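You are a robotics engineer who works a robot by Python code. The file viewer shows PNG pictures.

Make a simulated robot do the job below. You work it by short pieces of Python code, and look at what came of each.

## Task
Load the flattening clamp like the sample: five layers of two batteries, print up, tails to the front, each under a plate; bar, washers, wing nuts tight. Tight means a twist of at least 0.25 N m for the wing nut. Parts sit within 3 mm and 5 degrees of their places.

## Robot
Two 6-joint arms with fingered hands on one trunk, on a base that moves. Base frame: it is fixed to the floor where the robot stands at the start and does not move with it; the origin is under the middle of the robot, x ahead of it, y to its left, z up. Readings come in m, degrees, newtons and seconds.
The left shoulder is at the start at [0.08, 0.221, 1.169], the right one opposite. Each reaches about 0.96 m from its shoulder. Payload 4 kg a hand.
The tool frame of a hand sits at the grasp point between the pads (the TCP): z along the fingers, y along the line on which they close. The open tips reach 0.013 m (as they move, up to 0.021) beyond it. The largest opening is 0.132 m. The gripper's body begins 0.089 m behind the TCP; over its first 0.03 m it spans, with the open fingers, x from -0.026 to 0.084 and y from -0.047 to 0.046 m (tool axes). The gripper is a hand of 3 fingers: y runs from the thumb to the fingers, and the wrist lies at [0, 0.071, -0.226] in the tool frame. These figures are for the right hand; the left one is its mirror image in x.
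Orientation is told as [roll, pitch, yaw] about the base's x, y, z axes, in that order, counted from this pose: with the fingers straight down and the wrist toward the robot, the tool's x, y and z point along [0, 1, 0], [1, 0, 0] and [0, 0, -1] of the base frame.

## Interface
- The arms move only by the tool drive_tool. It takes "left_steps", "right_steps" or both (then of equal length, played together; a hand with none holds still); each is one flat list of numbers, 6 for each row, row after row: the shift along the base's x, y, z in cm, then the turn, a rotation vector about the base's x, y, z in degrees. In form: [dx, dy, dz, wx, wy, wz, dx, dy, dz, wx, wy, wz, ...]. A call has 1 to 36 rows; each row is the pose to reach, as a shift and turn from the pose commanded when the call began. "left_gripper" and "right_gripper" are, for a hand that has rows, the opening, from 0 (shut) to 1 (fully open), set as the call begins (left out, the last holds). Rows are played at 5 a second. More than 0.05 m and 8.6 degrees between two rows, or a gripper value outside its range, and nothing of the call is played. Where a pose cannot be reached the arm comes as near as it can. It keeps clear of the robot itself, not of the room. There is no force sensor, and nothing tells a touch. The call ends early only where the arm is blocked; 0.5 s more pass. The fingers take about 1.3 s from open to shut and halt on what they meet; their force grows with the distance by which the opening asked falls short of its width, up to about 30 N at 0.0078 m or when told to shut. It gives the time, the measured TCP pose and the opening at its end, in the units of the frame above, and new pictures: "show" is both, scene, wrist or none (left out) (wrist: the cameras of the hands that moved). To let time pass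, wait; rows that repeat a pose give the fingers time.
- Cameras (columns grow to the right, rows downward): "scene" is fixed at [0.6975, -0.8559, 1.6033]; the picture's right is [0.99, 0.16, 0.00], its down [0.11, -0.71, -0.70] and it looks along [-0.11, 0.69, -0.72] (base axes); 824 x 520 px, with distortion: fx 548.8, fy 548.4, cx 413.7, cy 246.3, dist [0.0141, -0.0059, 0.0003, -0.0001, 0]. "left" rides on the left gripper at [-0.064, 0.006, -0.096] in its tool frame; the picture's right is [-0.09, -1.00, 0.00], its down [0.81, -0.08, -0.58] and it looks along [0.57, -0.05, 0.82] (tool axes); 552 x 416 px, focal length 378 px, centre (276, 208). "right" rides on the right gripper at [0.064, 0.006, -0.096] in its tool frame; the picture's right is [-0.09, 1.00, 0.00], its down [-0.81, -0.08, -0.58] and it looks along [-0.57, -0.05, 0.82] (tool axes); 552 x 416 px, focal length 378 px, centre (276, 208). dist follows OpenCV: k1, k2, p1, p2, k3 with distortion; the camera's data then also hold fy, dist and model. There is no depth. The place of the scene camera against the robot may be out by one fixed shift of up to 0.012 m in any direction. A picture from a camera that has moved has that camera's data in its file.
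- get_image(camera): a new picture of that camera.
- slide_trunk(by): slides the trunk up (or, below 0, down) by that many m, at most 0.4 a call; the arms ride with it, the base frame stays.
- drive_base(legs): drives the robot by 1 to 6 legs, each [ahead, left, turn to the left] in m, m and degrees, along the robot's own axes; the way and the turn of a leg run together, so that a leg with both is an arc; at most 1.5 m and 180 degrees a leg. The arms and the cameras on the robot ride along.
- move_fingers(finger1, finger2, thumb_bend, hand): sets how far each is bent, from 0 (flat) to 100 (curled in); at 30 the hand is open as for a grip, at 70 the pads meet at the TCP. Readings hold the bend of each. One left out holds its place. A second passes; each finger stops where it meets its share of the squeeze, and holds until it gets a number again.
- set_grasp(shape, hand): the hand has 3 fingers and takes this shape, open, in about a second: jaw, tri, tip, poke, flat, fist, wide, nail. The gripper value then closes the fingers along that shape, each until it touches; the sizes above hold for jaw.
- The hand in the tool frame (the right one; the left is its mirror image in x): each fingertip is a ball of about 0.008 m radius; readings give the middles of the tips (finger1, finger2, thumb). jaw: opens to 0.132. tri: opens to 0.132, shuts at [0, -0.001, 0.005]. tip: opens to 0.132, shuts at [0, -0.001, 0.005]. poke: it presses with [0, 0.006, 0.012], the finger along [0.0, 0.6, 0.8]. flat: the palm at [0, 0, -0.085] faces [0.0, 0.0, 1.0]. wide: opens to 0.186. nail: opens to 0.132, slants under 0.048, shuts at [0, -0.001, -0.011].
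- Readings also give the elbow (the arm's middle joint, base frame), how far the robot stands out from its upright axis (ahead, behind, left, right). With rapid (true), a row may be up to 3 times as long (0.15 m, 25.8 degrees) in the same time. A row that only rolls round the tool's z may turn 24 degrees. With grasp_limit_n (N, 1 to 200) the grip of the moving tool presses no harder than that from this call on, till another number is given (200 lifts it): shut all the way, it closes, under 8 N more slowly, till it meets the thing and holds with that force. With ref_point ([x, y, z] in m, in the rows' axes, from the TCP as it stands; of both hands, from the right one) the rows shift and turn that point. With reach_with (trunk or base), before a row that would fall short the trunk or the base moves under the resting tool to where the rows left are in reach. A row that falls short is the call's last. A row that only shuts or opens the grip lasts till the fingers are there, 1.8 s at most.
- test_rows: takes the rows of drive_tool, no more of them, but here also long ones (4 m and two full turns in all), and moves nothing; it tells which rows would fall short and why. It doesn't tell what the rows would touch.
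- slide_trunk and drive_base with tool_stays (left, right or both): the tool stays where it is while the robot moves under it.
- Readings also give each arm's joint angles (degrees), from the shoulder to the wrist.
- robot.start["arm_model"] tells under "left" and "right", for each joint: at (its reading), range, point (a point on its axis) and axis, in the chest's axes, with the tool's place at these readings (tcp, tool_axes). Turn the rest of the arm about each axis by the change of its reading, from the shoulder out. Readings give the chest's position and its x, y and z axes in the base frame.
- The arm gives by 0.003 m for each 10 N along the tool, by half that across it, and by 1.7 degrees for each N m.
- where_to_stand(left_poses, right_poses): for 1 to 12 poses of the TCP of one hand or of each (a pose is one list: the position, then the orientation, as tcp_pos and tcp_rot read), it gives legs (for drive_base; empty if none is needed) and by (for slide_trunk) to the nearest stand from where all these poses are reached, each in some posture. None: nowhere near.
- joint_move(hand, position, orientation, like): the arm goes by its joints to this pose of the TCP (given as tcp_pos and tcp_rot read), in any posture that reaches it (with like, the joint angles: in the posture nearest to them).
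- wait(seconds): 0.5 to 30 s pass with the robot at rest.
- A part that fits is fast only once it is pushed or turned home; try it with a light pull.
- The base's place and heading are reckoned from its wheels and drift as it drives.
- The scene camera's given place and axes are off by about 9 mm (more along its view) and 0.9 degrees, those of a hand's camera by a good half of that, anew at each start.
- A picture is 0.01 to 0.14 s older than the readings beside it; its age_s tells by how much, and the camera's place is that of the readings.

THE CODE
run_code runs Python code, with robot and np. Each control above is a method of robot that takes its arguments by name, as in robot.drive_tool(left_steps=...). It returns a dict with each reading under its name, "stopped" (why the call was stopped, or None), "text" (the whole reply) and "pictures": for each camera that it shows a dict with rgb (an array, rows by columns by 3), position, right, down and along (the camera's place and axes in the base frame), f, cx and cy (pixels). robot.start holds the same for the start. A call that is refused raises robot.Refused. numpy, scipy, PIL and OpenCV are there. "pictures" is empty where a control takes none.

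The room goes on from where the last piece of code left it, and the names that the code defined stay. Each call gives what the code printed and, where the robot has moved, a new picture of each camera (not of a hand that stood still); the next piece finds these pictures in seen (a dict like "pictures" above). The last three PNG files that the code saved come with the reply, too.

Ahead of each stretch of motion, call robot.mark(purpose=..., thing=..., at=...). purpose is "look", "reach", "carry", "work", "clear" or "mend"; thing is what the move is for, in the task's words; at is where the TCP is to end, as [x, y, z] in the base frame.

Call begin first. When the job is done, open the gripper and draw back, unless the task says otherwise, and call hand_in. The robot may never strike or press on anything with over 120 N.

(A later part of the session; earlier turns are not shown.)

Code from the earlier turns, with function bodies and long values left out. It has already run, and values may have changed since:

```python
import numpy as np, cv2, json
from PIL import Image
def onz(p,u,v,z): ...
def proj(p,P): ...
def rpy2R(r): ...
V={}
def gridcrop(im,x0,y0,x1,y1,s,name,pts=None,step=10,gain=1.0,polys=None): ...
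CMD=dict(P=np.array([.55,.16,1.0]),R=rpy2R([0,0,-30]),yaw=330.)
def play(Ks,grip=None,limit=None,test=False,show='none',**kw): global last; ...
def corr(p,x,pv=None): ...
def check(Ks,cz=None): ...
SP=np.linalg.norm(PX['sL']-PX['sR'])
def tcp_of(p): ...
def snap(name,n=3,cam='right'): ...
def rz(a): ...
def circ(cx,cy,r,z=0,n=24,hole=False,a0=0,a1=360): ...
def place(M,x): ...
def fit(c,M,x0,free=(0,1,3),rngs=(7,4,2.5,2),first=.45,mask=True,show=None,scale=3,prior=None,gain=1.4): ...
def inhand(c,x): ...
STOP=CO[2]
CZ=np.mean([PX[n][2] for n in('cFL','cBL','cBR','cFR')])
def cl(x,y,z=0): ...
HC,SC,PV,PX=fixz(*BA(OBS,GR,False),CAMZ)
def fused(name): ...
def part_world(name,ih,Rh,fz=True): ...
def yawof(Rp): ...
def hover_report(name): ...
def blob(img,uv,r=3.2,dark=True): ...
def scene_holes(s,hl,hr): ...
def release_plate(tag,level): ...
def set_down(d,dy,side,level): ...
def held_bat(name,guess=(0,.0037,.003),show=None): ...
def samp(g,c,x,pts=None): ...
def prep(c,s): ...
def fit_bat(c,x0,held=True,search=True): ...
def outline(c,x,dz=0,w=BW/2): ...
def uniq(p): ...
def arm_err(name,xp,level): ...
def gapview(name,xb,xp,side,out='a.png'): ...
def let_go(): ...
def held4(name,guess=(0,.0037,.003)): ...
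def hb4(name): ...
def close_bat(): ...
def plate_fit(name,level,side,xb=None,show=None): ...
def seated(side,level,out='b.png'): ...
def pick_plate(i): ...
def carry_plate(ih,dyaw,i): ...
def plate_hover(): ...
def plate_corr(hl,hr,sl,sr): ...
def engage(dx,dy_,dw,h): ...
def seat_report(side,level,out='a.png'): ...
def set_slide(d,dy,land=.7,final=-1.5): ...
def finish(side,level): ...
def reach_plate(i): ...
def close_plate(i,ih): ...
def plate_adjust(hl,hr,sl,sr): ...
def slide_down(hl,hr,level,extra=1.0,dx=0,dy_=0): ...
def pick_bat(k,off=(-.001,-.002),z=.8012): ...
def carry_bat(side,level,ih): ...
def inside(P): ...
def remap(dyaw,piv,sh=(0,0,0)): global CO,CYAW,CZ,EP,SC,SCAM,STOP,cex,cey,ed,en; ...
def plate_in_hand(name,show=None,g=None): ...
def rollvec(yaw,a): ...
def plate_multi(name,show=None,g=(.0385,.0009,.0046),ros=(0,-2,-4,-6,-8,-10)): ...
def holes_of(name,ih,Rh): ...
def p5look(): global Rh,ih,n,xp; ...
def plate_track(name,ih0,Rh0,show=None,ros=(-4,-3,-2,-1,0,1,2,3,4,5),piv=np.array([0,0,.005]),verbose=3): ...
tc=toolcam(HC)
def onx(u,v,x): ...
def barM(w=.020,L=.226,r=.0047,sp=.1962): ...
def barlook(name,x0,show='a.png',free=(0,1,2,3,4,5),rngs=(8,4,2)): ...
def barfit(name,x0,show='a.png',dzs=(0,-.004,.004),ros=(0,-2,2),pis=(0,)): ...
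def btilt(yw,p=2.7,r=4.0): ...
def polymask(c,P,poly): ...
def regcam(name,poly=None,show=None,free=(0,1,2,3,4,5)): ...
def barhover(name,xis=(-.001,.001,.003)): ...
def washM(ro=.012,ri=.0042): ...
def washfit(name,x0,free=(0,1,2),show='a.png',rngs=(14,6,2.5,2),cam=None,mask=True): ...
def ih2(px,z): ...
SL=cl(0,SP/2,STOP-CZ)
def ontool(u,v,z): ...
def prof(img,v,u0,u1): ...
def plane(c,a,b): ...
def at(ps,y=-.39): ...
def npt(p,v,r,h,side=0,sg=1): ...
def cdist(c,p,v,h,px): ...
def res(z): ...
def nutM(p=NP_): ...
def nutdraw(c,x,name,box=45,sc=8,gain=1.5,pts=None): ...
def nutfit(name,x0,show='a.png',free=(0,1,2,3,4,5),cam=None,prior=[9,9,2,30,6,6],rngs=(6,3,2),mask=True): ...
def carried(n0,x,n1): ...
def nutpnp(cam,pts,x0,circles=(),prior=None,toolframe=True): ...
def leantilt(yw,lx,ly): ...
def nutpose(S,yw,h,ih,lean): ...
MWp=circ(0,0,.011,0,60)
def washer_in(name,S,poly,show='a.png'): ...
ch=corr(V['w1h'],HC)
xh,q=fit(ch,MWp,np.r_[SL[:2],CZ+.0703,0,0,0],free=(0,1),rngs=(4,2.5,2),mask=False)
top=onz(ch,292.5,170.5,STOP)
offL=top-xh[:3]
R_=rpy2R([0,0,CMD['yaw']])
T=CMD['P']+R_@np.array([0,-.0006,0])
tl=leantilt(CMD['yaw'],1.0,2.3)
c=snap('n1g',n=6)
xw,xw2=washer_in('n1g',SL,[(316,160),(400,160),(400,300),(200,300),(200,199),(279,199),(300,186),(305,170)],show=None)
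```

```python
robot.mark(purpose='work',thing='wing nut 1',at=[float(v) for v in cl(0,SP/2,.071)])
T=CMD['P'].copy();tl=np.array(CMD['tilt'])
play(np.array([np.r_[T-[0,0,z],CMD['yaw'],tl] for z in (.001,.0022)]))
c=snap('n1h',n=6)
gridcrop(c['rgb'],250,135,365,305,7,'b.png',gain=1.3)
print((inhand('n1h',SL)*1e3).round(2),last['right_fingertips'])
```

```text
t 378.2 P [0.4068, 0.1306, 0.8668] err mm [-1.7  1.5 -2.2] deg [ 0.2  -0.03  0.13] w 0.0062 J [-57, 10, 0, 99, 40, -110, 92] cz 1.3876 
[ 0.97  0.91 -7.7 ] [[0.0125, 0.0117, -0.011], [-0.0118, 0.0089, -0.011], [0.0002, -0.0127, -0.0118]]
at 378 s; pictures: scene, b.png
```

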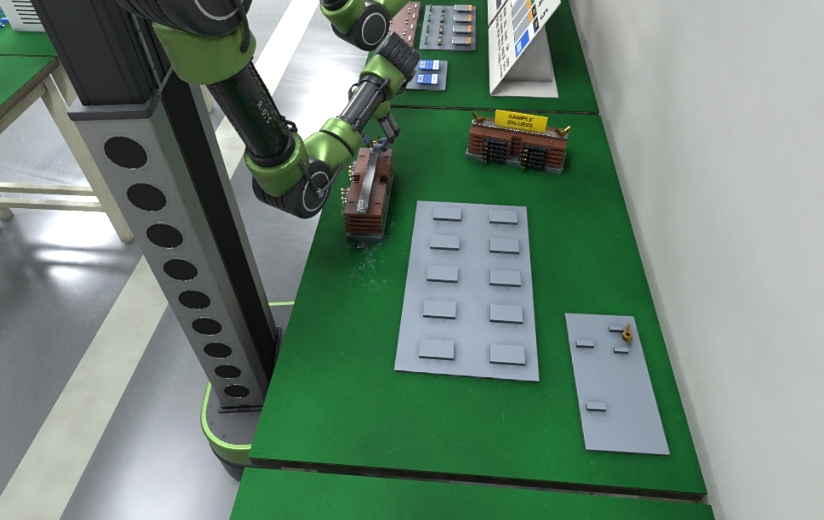

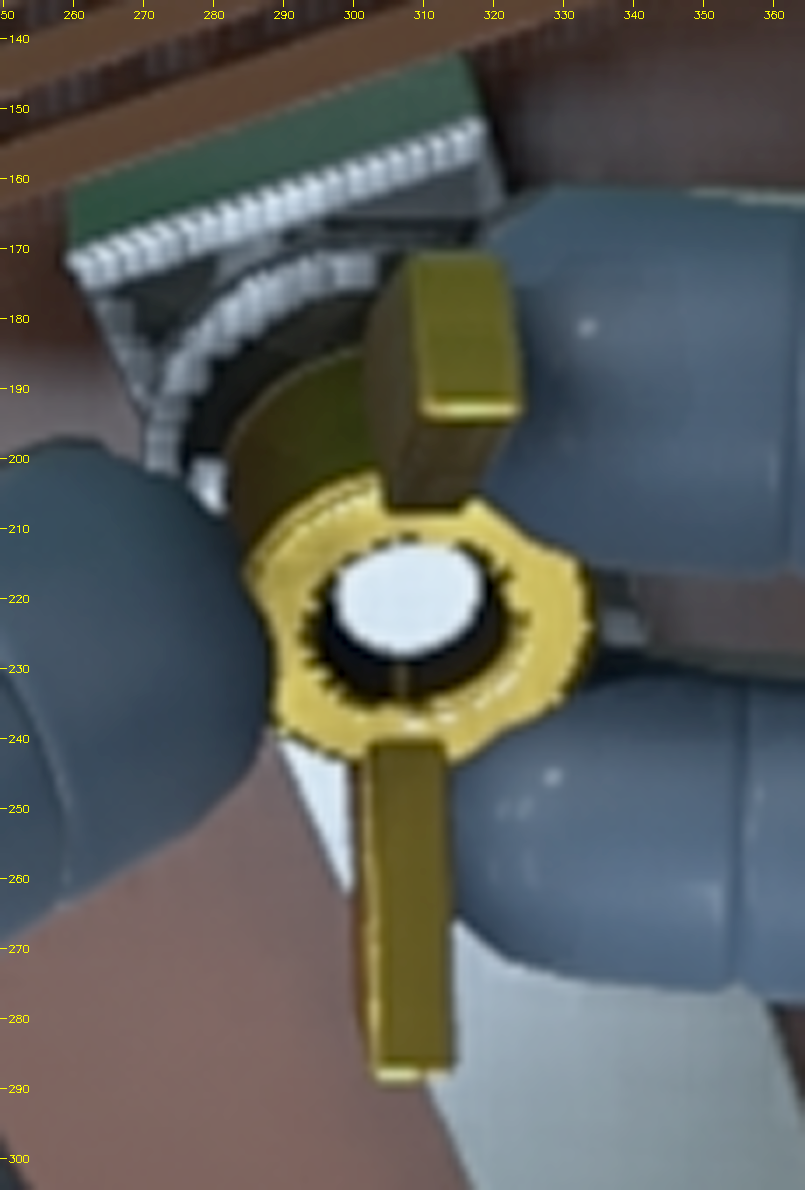

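```python
def twist_rows(dyaw,n,dz,ih,shift=np.zeros(3)):
    P0=CMD['P'].copy();R0_=CMD['R'].copy();C=P0+R0_@ih;out=[]
    for i in range(1,n+1):
        f=i/n;a=dyaw*f;D=rz(a);t2=D[:2,:2]@np.array(CMD['tilt'])
        out.append(np.r_[C+D@(P0-C)+np.array([0,0,-dz*f])+shift*f,CMD['yaw']+a,t2])
    return np.array(out)
Ks=twist_rows(-78,11,.0006,np.array([.0005,.0006,-.006]));print(check(Ks))
play(Ks)
c=snap('n1i',n=6)
gridcrop(c['rgb'],250,135,365,305,7,'b.png',gain=1.3)
print((inhand('n1i',SL)*1e3).round(2),last['right_fingertips'])
```

```text
True
t 381.1 P [0.4088, 0.1309, 0.8668] err mm [ 0.3  1.2 -1.6] deg [-0.09 -0.31  0.03] w 0.0056 J [-64, 0, 0, 110, 9, -74, 164] cz 1.3877 
[ 1.    1.83 -9.23] [[0.0122, 0.0105, -0.0108], [-0.0118, 0.0089, -0.011], [0.0002, -0.0127, -0.0118]]
at 381 s; pictures: scene, right, b.png
```

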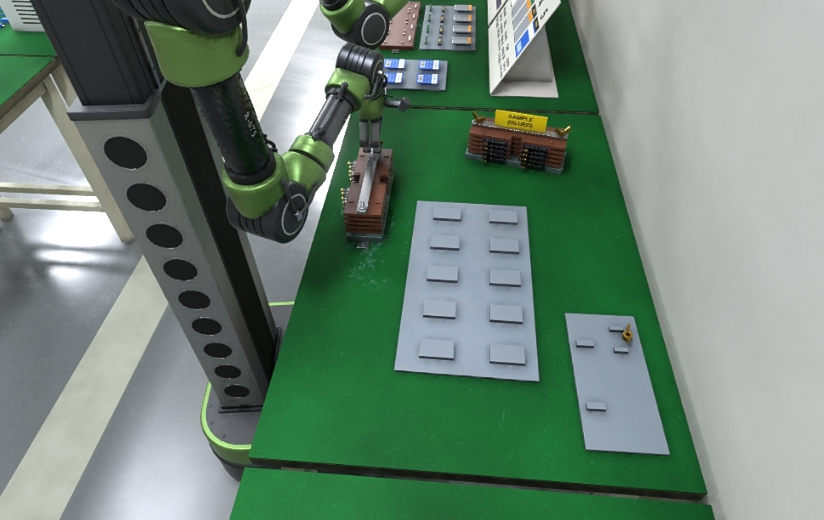

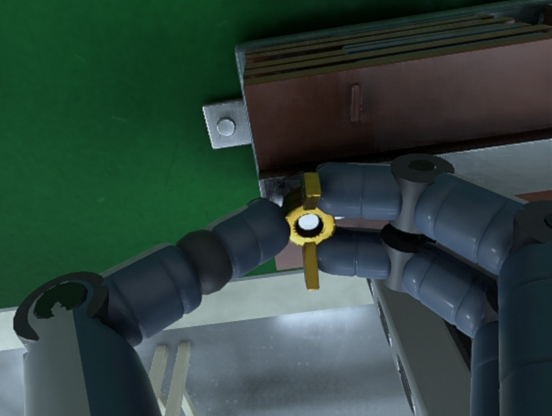

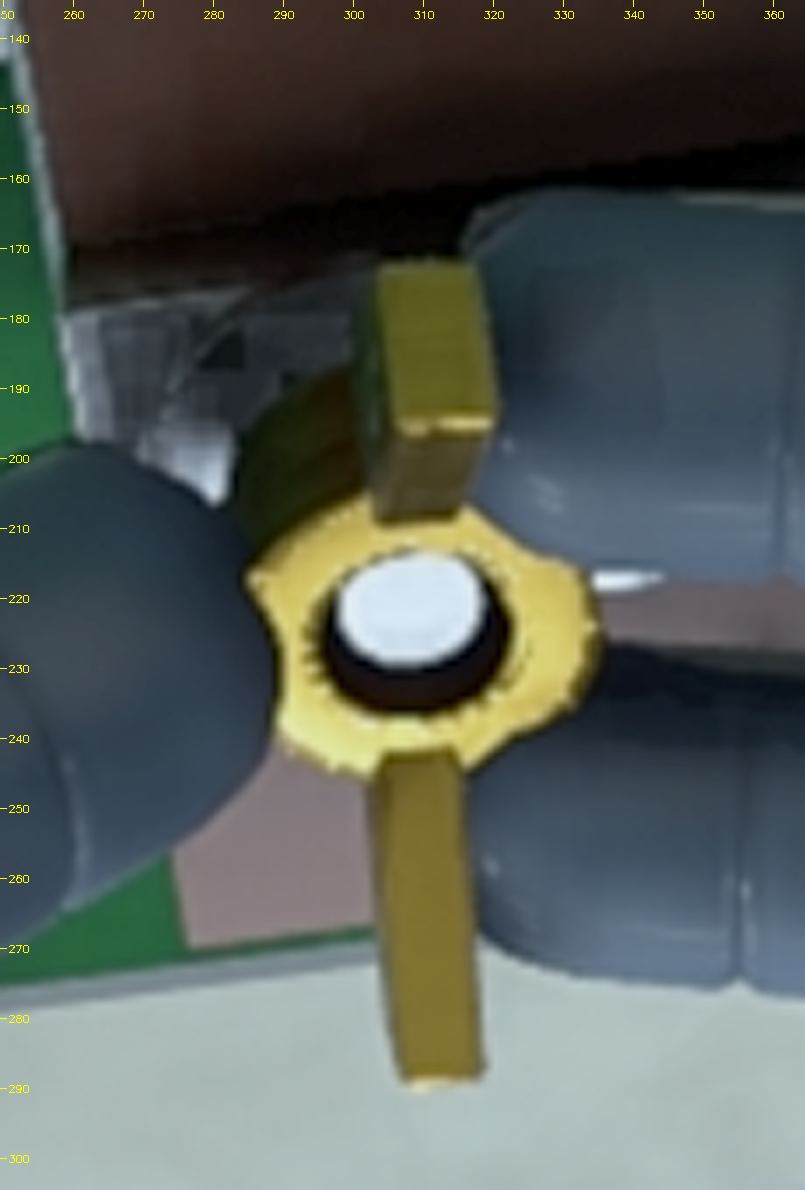

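```python
R_=rpy2R([0,0,CMD['yaw']]);P0=CMD['P'].copy();y0=CMD['yaw']
rows=[np.r_[P0+[0,0,.001],y0,CMD['tilt']],np.r_[P0+[0,0,.016]+R_@[0,.004,0],y0+2,np.array(CMD['tilt'])*.6],np.r_[P0+[0,0,.027]+R_@[.002,.014,0],y0+5,0,0],np.r_[P0+[0,0,.028]+R_@[.003,.024,0],y0+7,0,0]]
play(np.array(rows),grip=.6,limit=30)
c=snap('n1j',n=8)
print(last['right_fingertips'],(inhand('n1j',SL)*1e3).round(1))
u,v=proj(c,SL)[0].astype(int)
gridcrop(c['rgb'],u-70,v-70,u+70,v+70,7,'a.png',gain=1.3,pts=[proj(c,SL)[0]])
```

```text
t 382.5 P [0.4124, 0.1058, 0.8949] err mm [-0.3 -0.1 -1.5] deg [-0.02  0.1   0.1 ] w 0.0784 J [-59, -3, 0, 117, 18, -78, 155] cz 1.3876 
[[0.012, 0.0484, 0.0041], [-0.0114, 0.0484, 0.0052], [-0.0001, -0.0492, 0.0031]] [  1.9 -24.1  19.6]
at 382 s; pictures: scene, right, a.png
```

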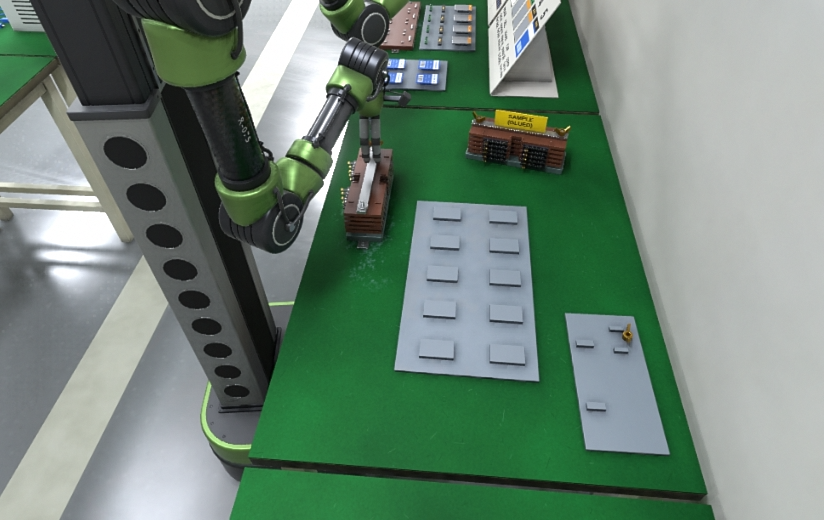

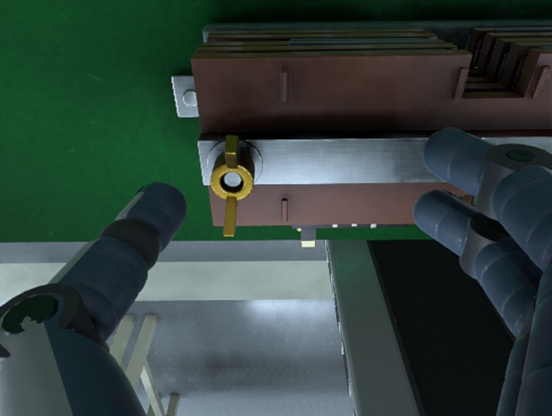

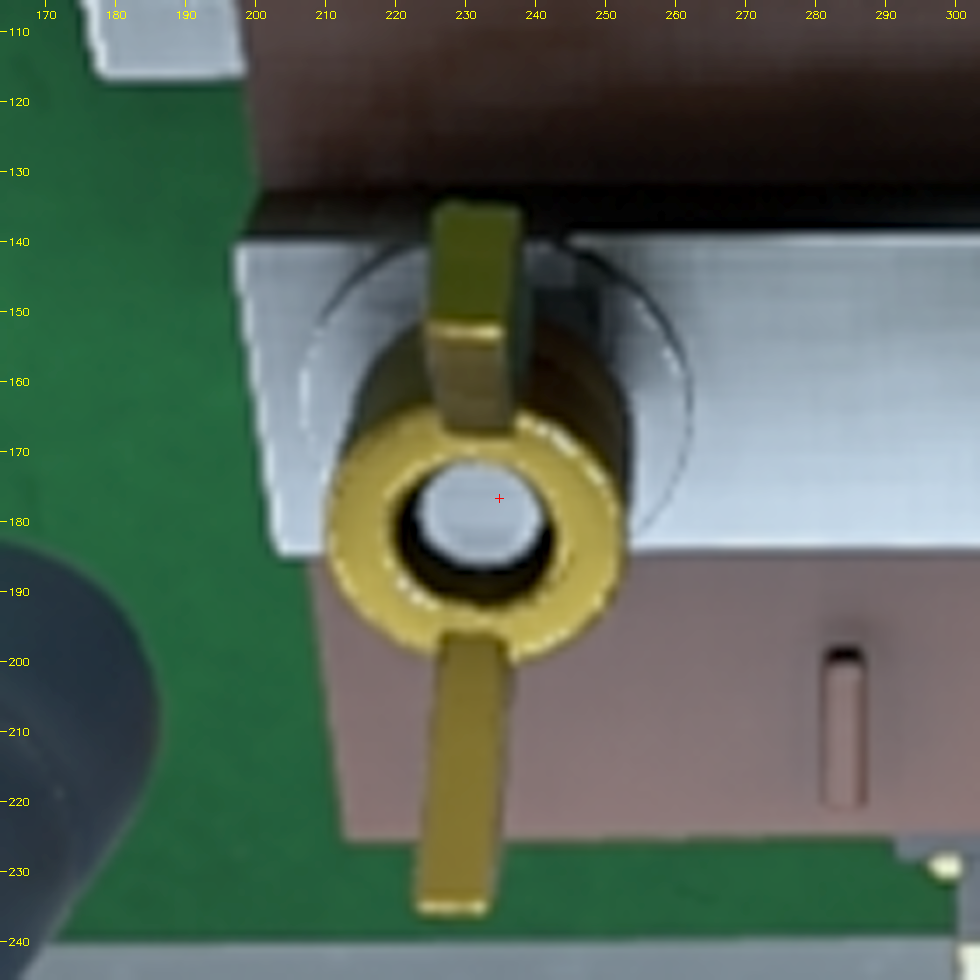

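```python
def cfit(c,r,z,xy,a0=0,a1=360,n=40,rngs=(2.5,1.5),arcs=None,first=.6,hole=False):
    M=np.vstack([circ(0,0,r,0,int(n*(b-a)/360)+2,a0=a,a1=b,hole=hole) for a,b in (arcs or [(a0,a1)])])
    x,q=fit(c,M,np.r_[xy,z,0,0,0],free=(0,1),rngs=rngs,mask=False,first=first);return x[:3],q,M
def along_h(c,X,axis_xy):
    """height at which the ray through X passes the vertical axis"""
    o=np.array(c['position']);d=X-o;t=((axis_xy-o[:2])@d[:2])/(d[:2]@d[:2]);Q=o+d*t;return Q[2],np.cross(np.r_[d[:2],0]/np.linalg.norm(d[:2]),np.r_[Q[:2]-axis_xy,0])[2]
c=corr(V['n1j'],HC)
top,q,M1=cfit(c,.0032,STOP,onz(c,232.1,178.6,STOP)[:2],arcs=[(50,320)]);print('stud',top.round(4),q)
hub,q,M2=cfit(c,.008,STOP+.0023,top[:2],arcs=[(25,155),(205,335)]);print('hub',hub.round(4),q,(along_h(c,hub,top[:2])[0]-STOP)*1e3)
bot,q,M3=cfit(c,.008,STOP-.0082,top[:2],arcs=[(-60,-22),(22,45)],rngs=(3,1.5));print('bottom',bot.round(4),q,(along_h(c,bot,top[:2])[0]-STOP)*1e3)
wa,q,M4=cfit(c,.011,STOP-.0112,top[:2]-offL[:2],arcs=[(-130,-25),(25,110)],rngs=(3,1.5));print('washer',wa.round(4),q,(along_h(c,wa,top[:2]-offL[:2])[0]-STOP)*1e3)
im_=gridcrop(c['rgb'],195,125,275,210,11,None,gain=1.5)
for M,X in((M1,top),(M2,hub),(M3,bot),(M4,wa)):
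    for u,v in proj(c,M[:,:3]+X): cv2.circle(im_,(int(((u-195+.5)*11-.5)*16),int(((v-125+.5)*11-.5)*16)),28,(255,0,0),-1,cv2.LINE_AA,4)
Image.fromarray(im_).save('a.png')
# same check on the bare stud
ch=corr(V['w1h'],HC);toph,q,_=cfit(ch,.0032,STOP,onz(ch,292.5,170.5,STOP)[:2]);print(q)
b_,q,_=cfit(ch,.004,STOP-.0112,toph[:2],arcs=[(-50,70)],rngs=(2,1.5));print('bare stud base',(along_h(ch,b_,toph[:2])[0]-STOP)*1e3,q)
```

```text
stud [0.4071 0.1315 0.8763] (32, 32, 0.14)
hub [0.4071 0.1317 0.8786] (27, 32, 0.32) 2.2520916243937705
bottom [0.4073 0.1314 0.8681] (7, 10, 0.18) -8.517707648437622
washer [0.4069 0.1314 0.8651] (20, 24, 0.37) -11.832467001523185
(37, 42, 0.21)
bare stud base -9.842947957288906 (14, 15, 0.14)
at 382 s; pictures: a.png
```

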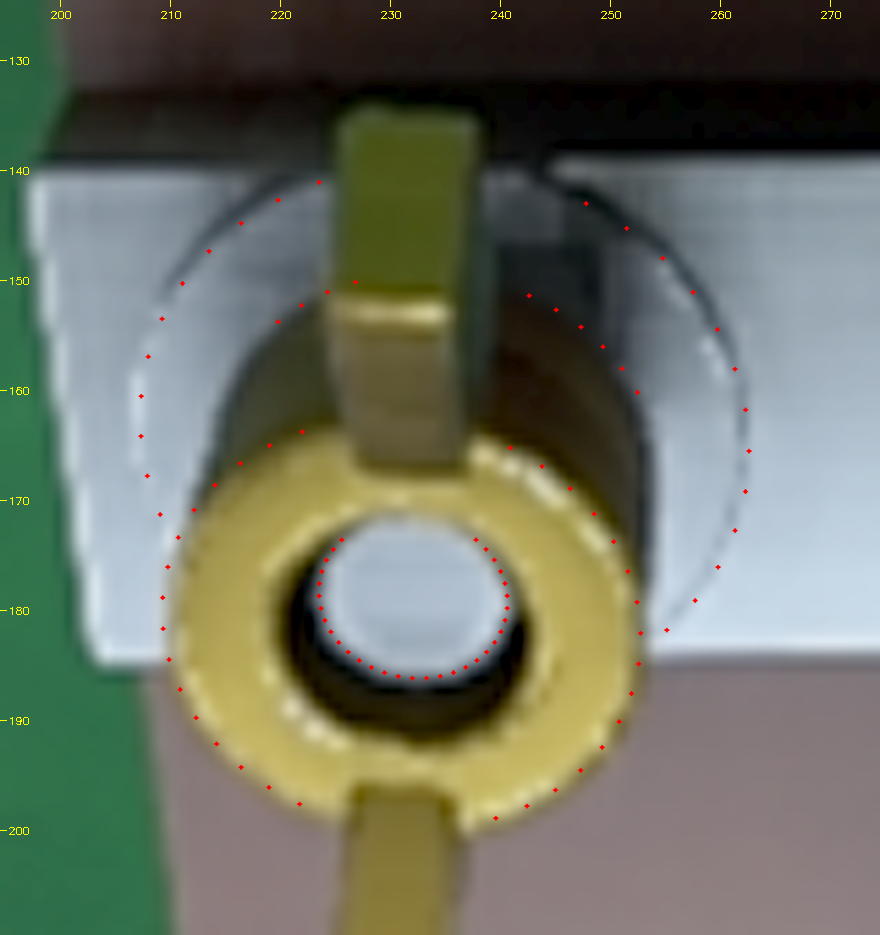

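```python
def wingang(c,near,far,zt):
    a,b=onz(c,*near,zt),onz(c,*far,zt);d=a-b;return np.degrees(np.arctan2(d[1],d[0])),np.linalg.norm(d)
print('wing',wingang(c,(229.8,152.8),(228,235.3),STOP+.0023+.0097))
THB=np.array([0,-.0488,.0033])
AX=CMD['P']+CMD['R']@inhand('n1j',top)   # stud top in the command frame
print(AX,SL)
def thumb_rows(angs,rs,hs,zb):
    Rm=CMD['R']
    return np.array([np.r_[AX+np.array([r*np.cos(np.radians(a)),r*np.sin(np.radians(a)),zb+h])-Rm@THB,CMD['yaw'],0,0] for a,r,h in zip(angs,rs,hs)])
B=CMD['P']+CMD['R']@THB-AX;a_now=np.degrees(np.arctan2(B[1],B[0]));print('thumb',a_now,np.hypot(*B[:2]),B[2])
angs=[a_now-12,a_now-35]+list(np.arange(a_now-62,-250,-27.));print(np.round(angs))
rs=[.022,.0195]+[.0185]*(len(angs)-2);hs=[.020,.017]+[.0165]*(len(angs)-2)
Ks=thumb_rows(angs,rs,hs,-.0085);print(check(Ks))
```

```text
wing (np.float64(-0.09238014966207357), np.float64(0.03424592735539201))
[0.4094 0.131  0.8768] [0.4081 0.1305 0.8763]
thumb 102.5783747547343 0.02351235966183585 0.01629833631719424
[  91.   68.   41.   14.  -13.  -40.  -67.  -94. -121. -148. -175. -202. -229.]
True
at 382 s; pictures: none, as the robot has not moved
```

```python
play(Ks)
def nutview(name,S=None,show='a.png'):
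    c=snap(name,n=8);S=SL if S is None else S
    print(last['right_fingertips'][2],(inhand(name,S)*1e3).round(1))
    u,v=proj(c,S)[0].astype(int);u=max(u,70)
    gridcrop(c['rgb'],u-70,v-70,u+70,v+70,7,show,gain=1.3,pts=[proj(c,S)[0]]);return c
c=nutview('n1k')
```

```text
t 385.6 P [0.403, 0.0985, 0.885] err mm [-2.8  1.5 -3.1] deg [-0.13  0.18  0.3 ] w 0.0803 J [-60, -4, 0, 118, 17, -77, 155] cz 1.3887 
[-0.0009, -0.0503, 0.0046] [ 11.2 -31.1  10.2]
at 386 s; pictures: scene, right, a.png
```

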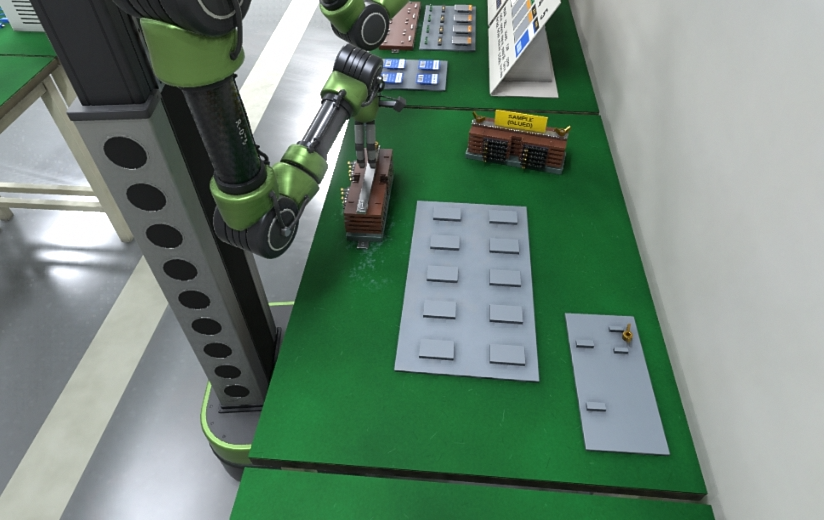

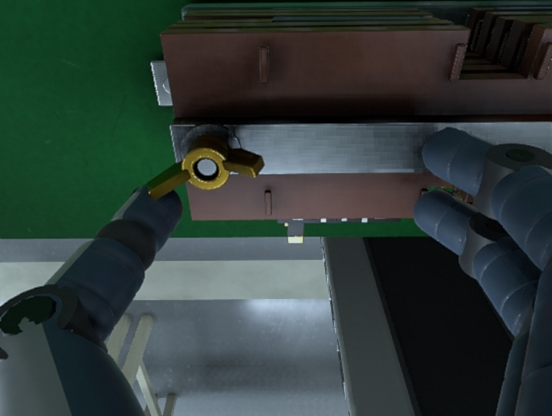

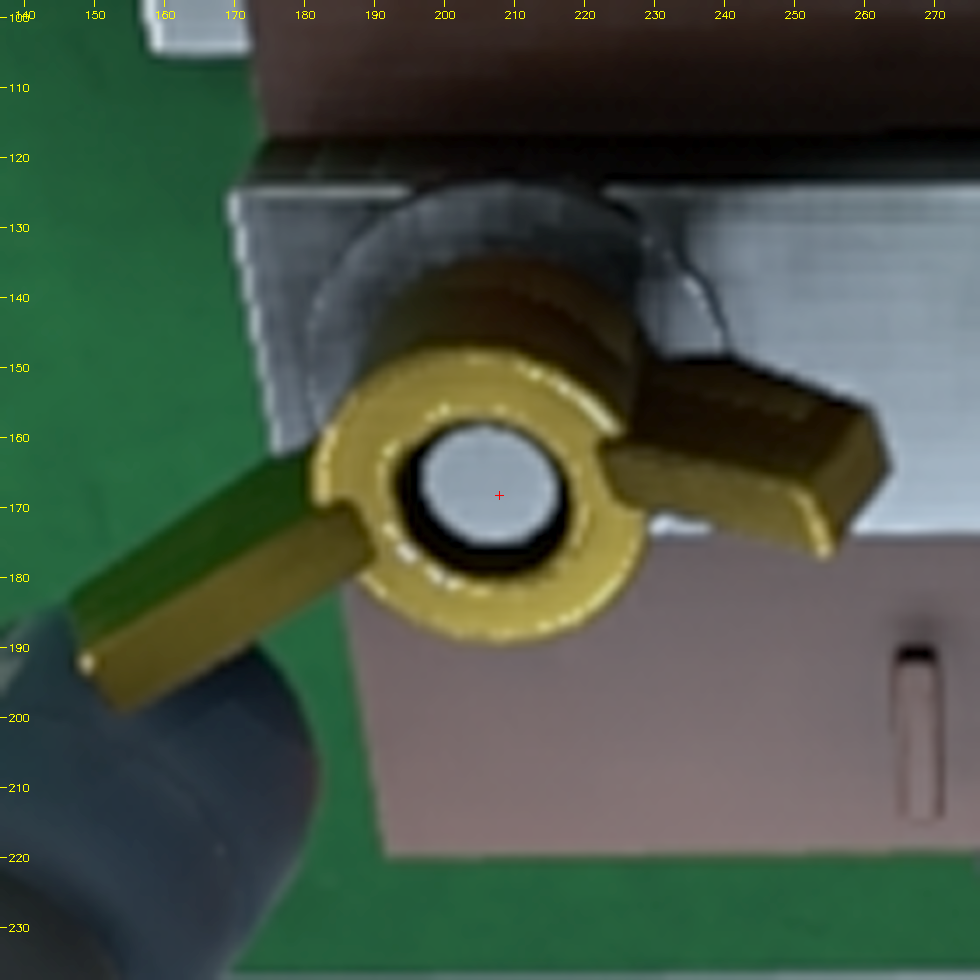

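```python
def nutmeas(name,stud_px,tipA,tipB,show='a.png',arcs=None,hz=.001):
    c=corr(V[name],HC)
    wa_,L=wingang(c,tipA,tipB,STOP+hz+.0097)
    top,q1,M1=cfit(c,.0032,STOP,onz(c,*stud_px,STOP)[:2],rngs=(2,1.5))
    arcs=arcs or [(wa_+25,wa_+155),(wa_+205,wa_+335)]
    hub,q2,M2=cfit(c,.0079,STOP+hz,top[:2],arcs=arcs,rngs=(2,1.5))
    bore,q3,M3=cfit(c,.0043,STOP+hz,top[:2],rngs=(1.5,1.2),first=.9)
    h1,h2=along_h(c,hub,top[:2]),along_h(c,bore,top[:2])
    B=THB.copy();B=np.array(V[name]['rd']['right_fingertips'][2]);P,R=tcp_of(V[name]);Bw=P+R@B-top
    print('wing %.1f span %.1f | hub-stud %.2f (lat %.2f) bore-stud %.2f'%(wa_,L*1e3,(h1[0]-STOP)*1e3,h1[1]*1e3,(h2[0]-STOP)*1e3),q1,q2,q3,'| thumb ang %.1f r %.1f z %.1f'%(np.degrees(np.arctan2(Bw[1],Bw[0])),np.hypot(*Bw[:2])*1e3,Bw[2]*1e3))
    ax=CMD['P']+CMD['R']@inhand(name,top);print('axis in command frame',ax.round(4))
    if show:
        u,v=proj(c,top)[0].astype(int);im_=gridcrop(c['rgb'],u-35,v-45,u+35,v+35,11,None,gain=1.5)
        for M,X in((M1,top),(M2,hub),(M3,bore)):
            for a,b in proj(c,M[:,:3]+X): cv2.circle(im_,(int(((a-u+35+.5)*11-.5)*16),int(((b-v+45+.5)*11-.5)*16)),24,(255,0,0),-1,cv2.LINE_AA,4)
        Image.fromarray(im_).save(show)
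    return top,wa_,ax
_=nutmeas('n1j',(232.1,178.6),(229.8,152.8),(228,235.3),show='b.png',hz=.0022)
top,wa_,ax=nutmeas('n1k',(206.4,166.7),(252,172),(151.3,196))
```

```text
wing -0.1 span 34.3 | hub-stud 2.09 (lat -0.18) bore-stud 2.46 (42, 42, 0.3) (27, 32, 0.12) (40, 42, 0.26) | thumb ang 102.5 r 23.9 z 16.5
axis in command frame [0.4023 0.1221 0.8685]
wing -69.9 span 33.9 | hub-stud 1.41 (lat -0.16) bore-stud 1.87 (42, 42, 0.28) (31, 32, 0.12) (40, 42, 0.24) | thumb ang 134.1 r 22.7 z 5.6
axis in command frame [0.4119 0.1301 0.8779]
at 386 s; pictures: b.png, a.png
```

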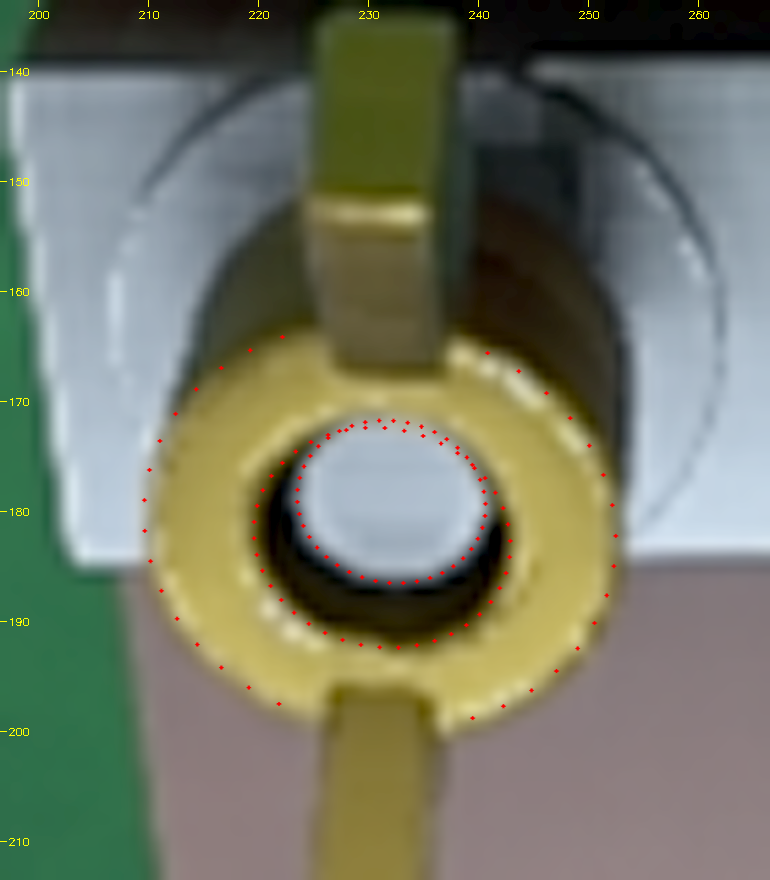

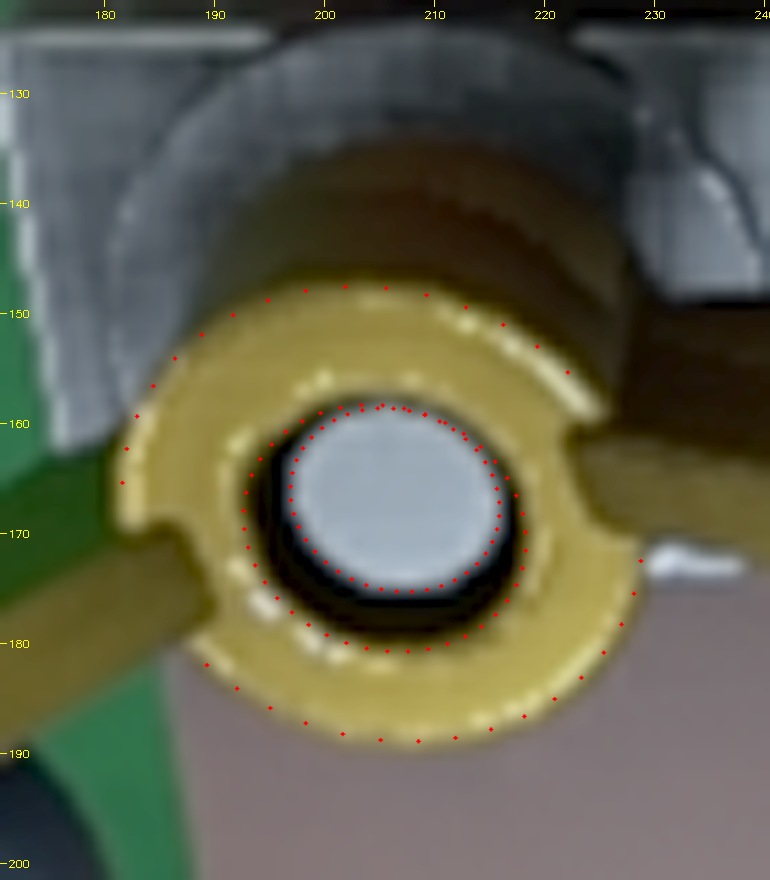

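```python
THB=np.array([0,-.0497,.0038]);AX=np.array([.4106,.1305,.8775])
angs=list(np.linspace(-229,-589,14)[1:]);hs=np.linspace(.016,.015,len(angs))
play(thumb_rows(angs,[.017]*len(angs),hs,-.009))
c=nutview('n1l')
```

```text
t 388.8 P [0.4064, 0.0939, 0.8847] err mm [-1.7 -0.5 -2.6] deg [-0.12  0.08  0.3 ] w 0.0841 J [-60, -5, 0, 118, 18, -77, 154] cz 1.3887 
[0.0001, -0.0521, 0.0041] [ 10.  -37.1   8.6]
at 389 s; pictures: scene, right, a.png
```

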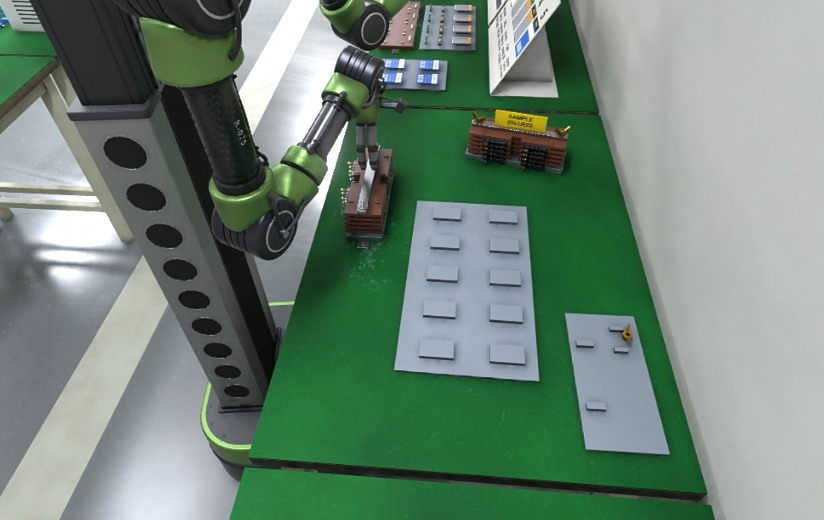

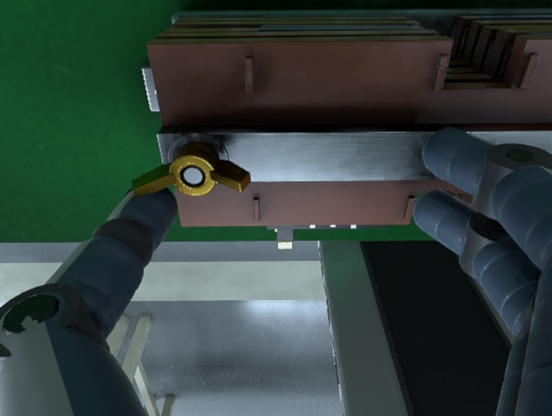

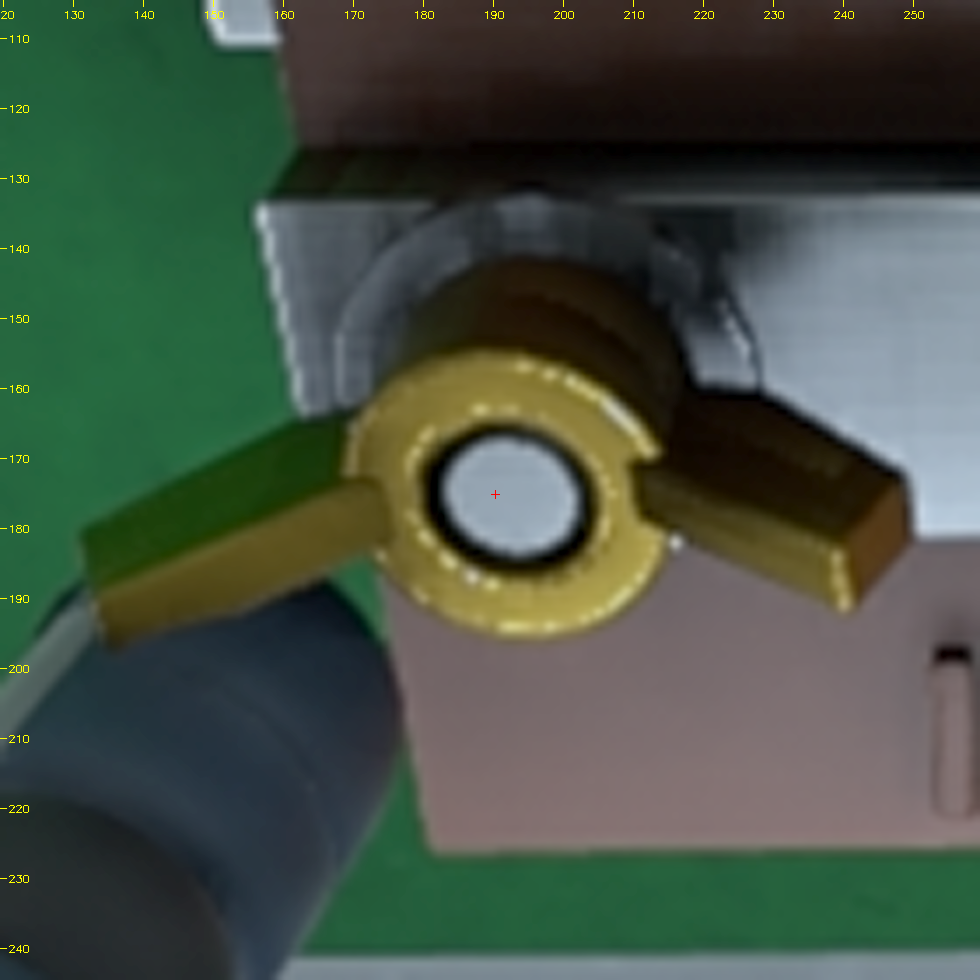

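```python
top,wa_,ax=nutmeas('n1l',(192.7,175.2),(239.7,187.3),(134.3,193),hz=0)
def gapmeas(name,top,off,show='b.png',barcs=[(-45,45)],warcs=[(-60,80)],zb=-.010):
    c=corr(V[name],HC);o=np.array(c['position'])-top;a0=np.degrees(np.arctan2(o[1],o[0]))
    bot,q,M3=cfit(c,.008,STOP+zb,top[:2],arcs=[(a0+a,a0+b) for a,b in barcs],rngs=(2.5,1.5),n=90)
    wa,q2,M4=cfit(c,.011,STOP-.0115,top[:2]-off[:2],arcs=[(a0+a,a0+b) for a,b in warcs],rngs=(2.5,1.5),n=90)
    hb,hw=along_h(c,bot,top[:2]),along_h(c,wa,top[:2]-off[:2])
    print('hub bottom %.2f (lat %.2f) washer %.2f (lat %.2f) gap %.2f'%((hb[0]-STOP)*1e3,hb[1]*1e3,(hw[0]-STOP)*1e3,hw[1]*1e3,(hb[0]-hw[0])*1e3),q,q2)
    u,v=proj(c,top)[0].astype(int);im_=gridcrop(c['rgb'],u-40,v-55,u+45,v+15,11,None,gain=2.2)
    for M,X in((M3,bot),(M4,wa)):
        for a,b in proj(c,M[:,:3]+X): cv2.circle(im_,(int(((a-u+40+.5)*11-.5)*16),int(((b-v+55+.5)*11-.5)*16)),24,(255,0,0),-1,cv2.LINE_AA,4)
    Image.fromarray(im_).save(show)
gapmeas('n1l',top,offL)
tk,_,_=nutmeas('n1k',(206.4,166.7),(252,172),(151.3,196),show=None);gapmeas('n1k',tk,offL,'c.png',zb=-.009)
```

```text
wing -81.3 span 33.7 | hub-stud 0.28 (lat -0.19) bore-stud 0.33 (42, 42, 0.25) (32, 32, 0.32) (42, 42, 0.18) | thumb ang 132.0 r 18.5 z 4.5
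axis in command frame [0.4114 0.1319 0.8787]
hub bottom -10.48 (lat 0.11) washer -11.70 (lat 0.47) gap 1.22 (24, 24, 0.09) (31, 37, 0.2)
wing -69.9 span 33.9 | hub-stud 1.41 (lat -0.16) bore-stud 1.87 (42, 42, 0.28) (31, 32, 0.12) (40, 42, 0.24) | thumb ang 134.1 r 22.7 z 5.6
axis in command frame [0.4142 0.1274 0.8771]
hub bottom -9.12 (lat -0.03) washer -11.92 (lat 0.32) gap 2.79 (16, 24, 0.23) (30, 37, 0.15)
at 389 s; pictures: a.png, b.png, c.png
```

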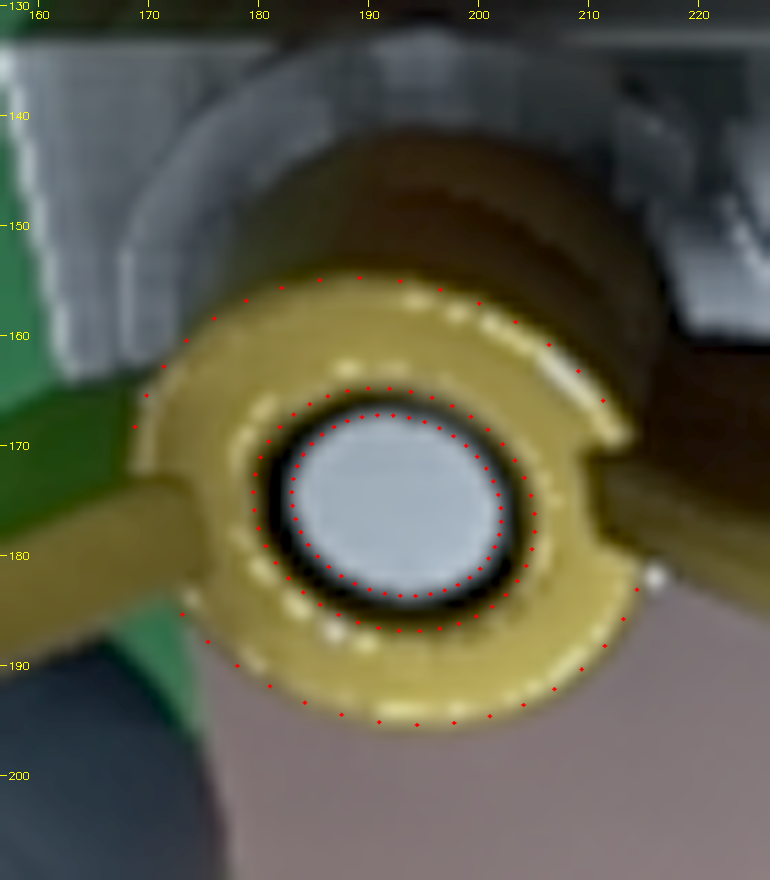

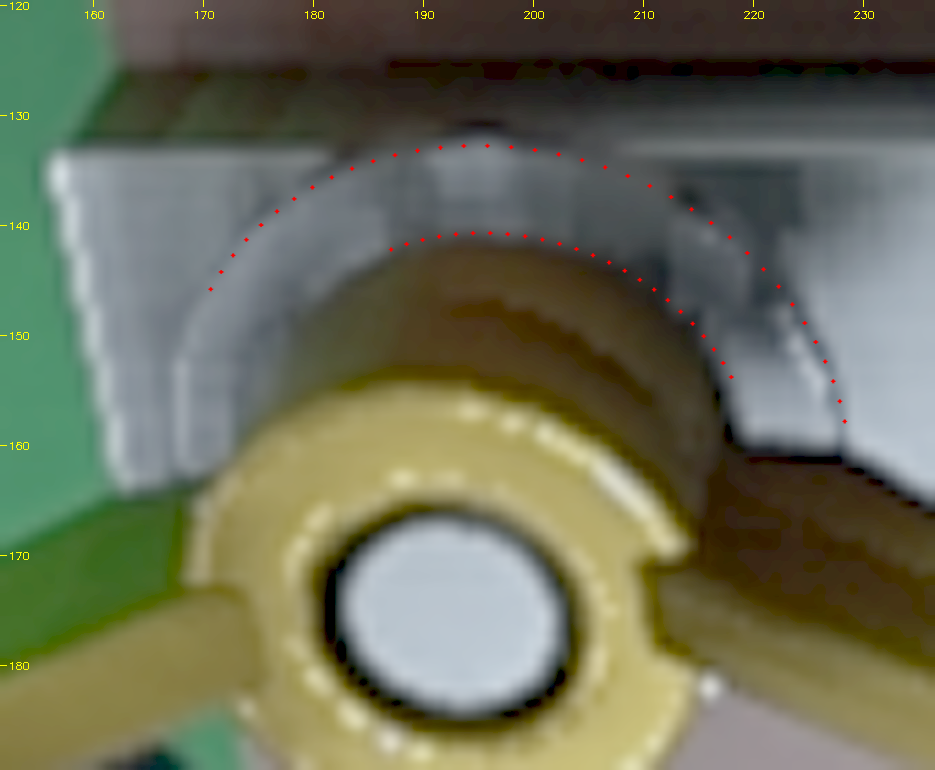

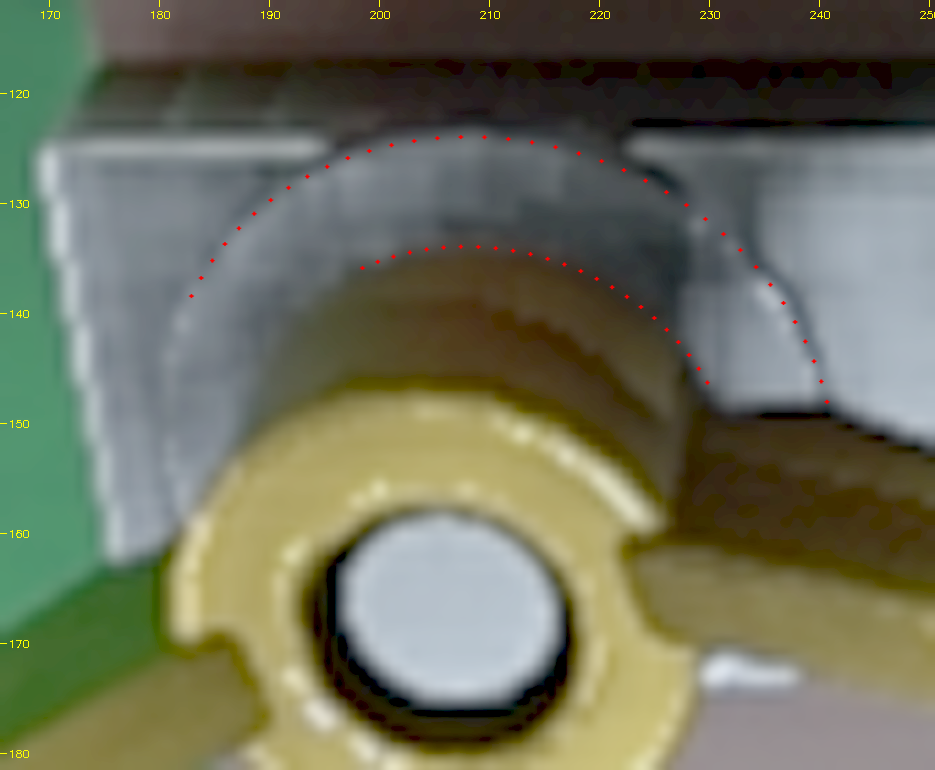

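```python
def wing_auto(name,top,hz=0,show=None):
    c=corr(V[name],HC);im=c['rgb'].astype(float);gold=(im[...,2]/(np.maximum(im[...,0],im[...,1])+3)<.47)&(im[...,0]>.42*im[...,1])&(im.max(2)>18)
    prof=np.array([(6.1,0),(17,9.7),(19.9,3),(12,-4.2),(7,-5)])/1e3
    u0,v0=proj(c,top)[0].astype(int);x0,y0=max(u0-75,0),max(v0-75,0);G=gold[y0:v0+80,x0:u0+75];S=4
    G=cv2.resize(G.astype(np.float32),None,fx=S,fy=S,interpolation=cv2.INTER_LINEAR)
    def poly(Pts): return np.round((cv2.convexHull(proj(c,Pts).astype(np.float32))[:,0]-[x0,y0]+.5)*S-.5).astype(np.int32)
    hubm=np.zeros(G.shape,np.uint8);cv2.fillPoly(hubm,[poly(np.vstack([circ(0,0,.0088,z,24)[:,:3] for z in(hz,hz-.0105)])+top)],1)
    def wm(a):
        m=np.zeros(G.shape,np.uint8)
        for b in(a,a+180):
            d=np.array([np.cos(np.radians(b)),np.sin(np.radians(b)),0]);n=np.array([-d[1],d[0],0])
            cv2.fillPoly(m,[poly(np.array([top+d*r+n*s_*.00175+[0,0,h+hz] for r,h in prof for s_ in(1,-1)]))],1)
        return (m>0)&(hubm==0)
    sc=lambda a:(lambda m:(G[m]-.35).sum())(wm(a))
    A_=np.arange(0,180,5.);a=A_[np.argmax([sc(a) for a in A_])];A_=a+np.arange(-5,5.1,.5);a=A_[np.argmax([sc(a) for a in A_])]
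    if show:
        im_=cv2.resize(np.clip(im[y0:v0+80,x0:u0+75]*1.5,0,255).astype(np.uint8),None,fx=S,fy=S,interpolation=cv2.INTER_CUBIC)
        cv2.drawContours(im_,cv2.findContours(wm(a).astype(np.uint8),cv2.RETR_LIST,cv2.CHAIN_APPROX_NONE)[0],-1,(255,0,0),1);Image.fromarray(im_).save(show)
    return a%180
for nm in ('n1j','n1k','n1l'): print(nm,wing_auto(nm,SL+[0,0,0],hz=.001))
THB=np.array([0,-.0515,.004]);AX=np.array([.411,.1308,.8778]);TA=-589.
def push(da,n=None,r=.017,h=.0148,S=None,hz=-.0005):
    global TA
    S=SL if S is None else S;n=n or max(1,int(round(abs(da)/26)));angs=list(TA+np.arange(1,n+1)/n*da);TA+=da
    play(thumb_rows(angs,[r]*n,[h]*n,-.0105));nm=uniq('t');c=snap(nm,n=3)
    e=np.array(last['right_tcp_pos'])-CMD['P'];tb=np.array(last['right_fingertips'][2]);e2=CMD['R']@(tb-THB)
    w=wing_auto(nm,onS(nm,S),hz=hz,show='a.png');exp_=TA-33;wd=(w-exp_+90)%180-90
    pd=np.array([np.cos(np.radians(exp_+wd-90)),np.sin(np.radians(exp_+wd-90)),0])
    print('  thumb cmd %.0f wing %.1f (behind by %.1f) | arm back %.1f mm, thumb back %.1f mm'%(TA,exp_+wd,wd,-e@pd*1e3,-e2@pd*1e3),tb);return wd
def onS(nm,S):
    return S
wd=push(-180)
```

```text
n1j 176.5
n1k 111.0
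n1l 100.5
t 390.9 P [0.4304, 0.0671, 0.8849] err mm [-0.7 -0.2 -1.2] deg [-0.02  0.1  -0.1 ] w 0.0776 J [-54, -8, 0, 121, 20, -78, 150] cz 1.3887 
  thumb cmd -769 wing -797.5 (behind by 4.5) | arm back -0.7 mm, thumb back -0.2 mm [ 0.     -0.047   0.0032]
at 391 s; pictures: scene, right, a.png
```

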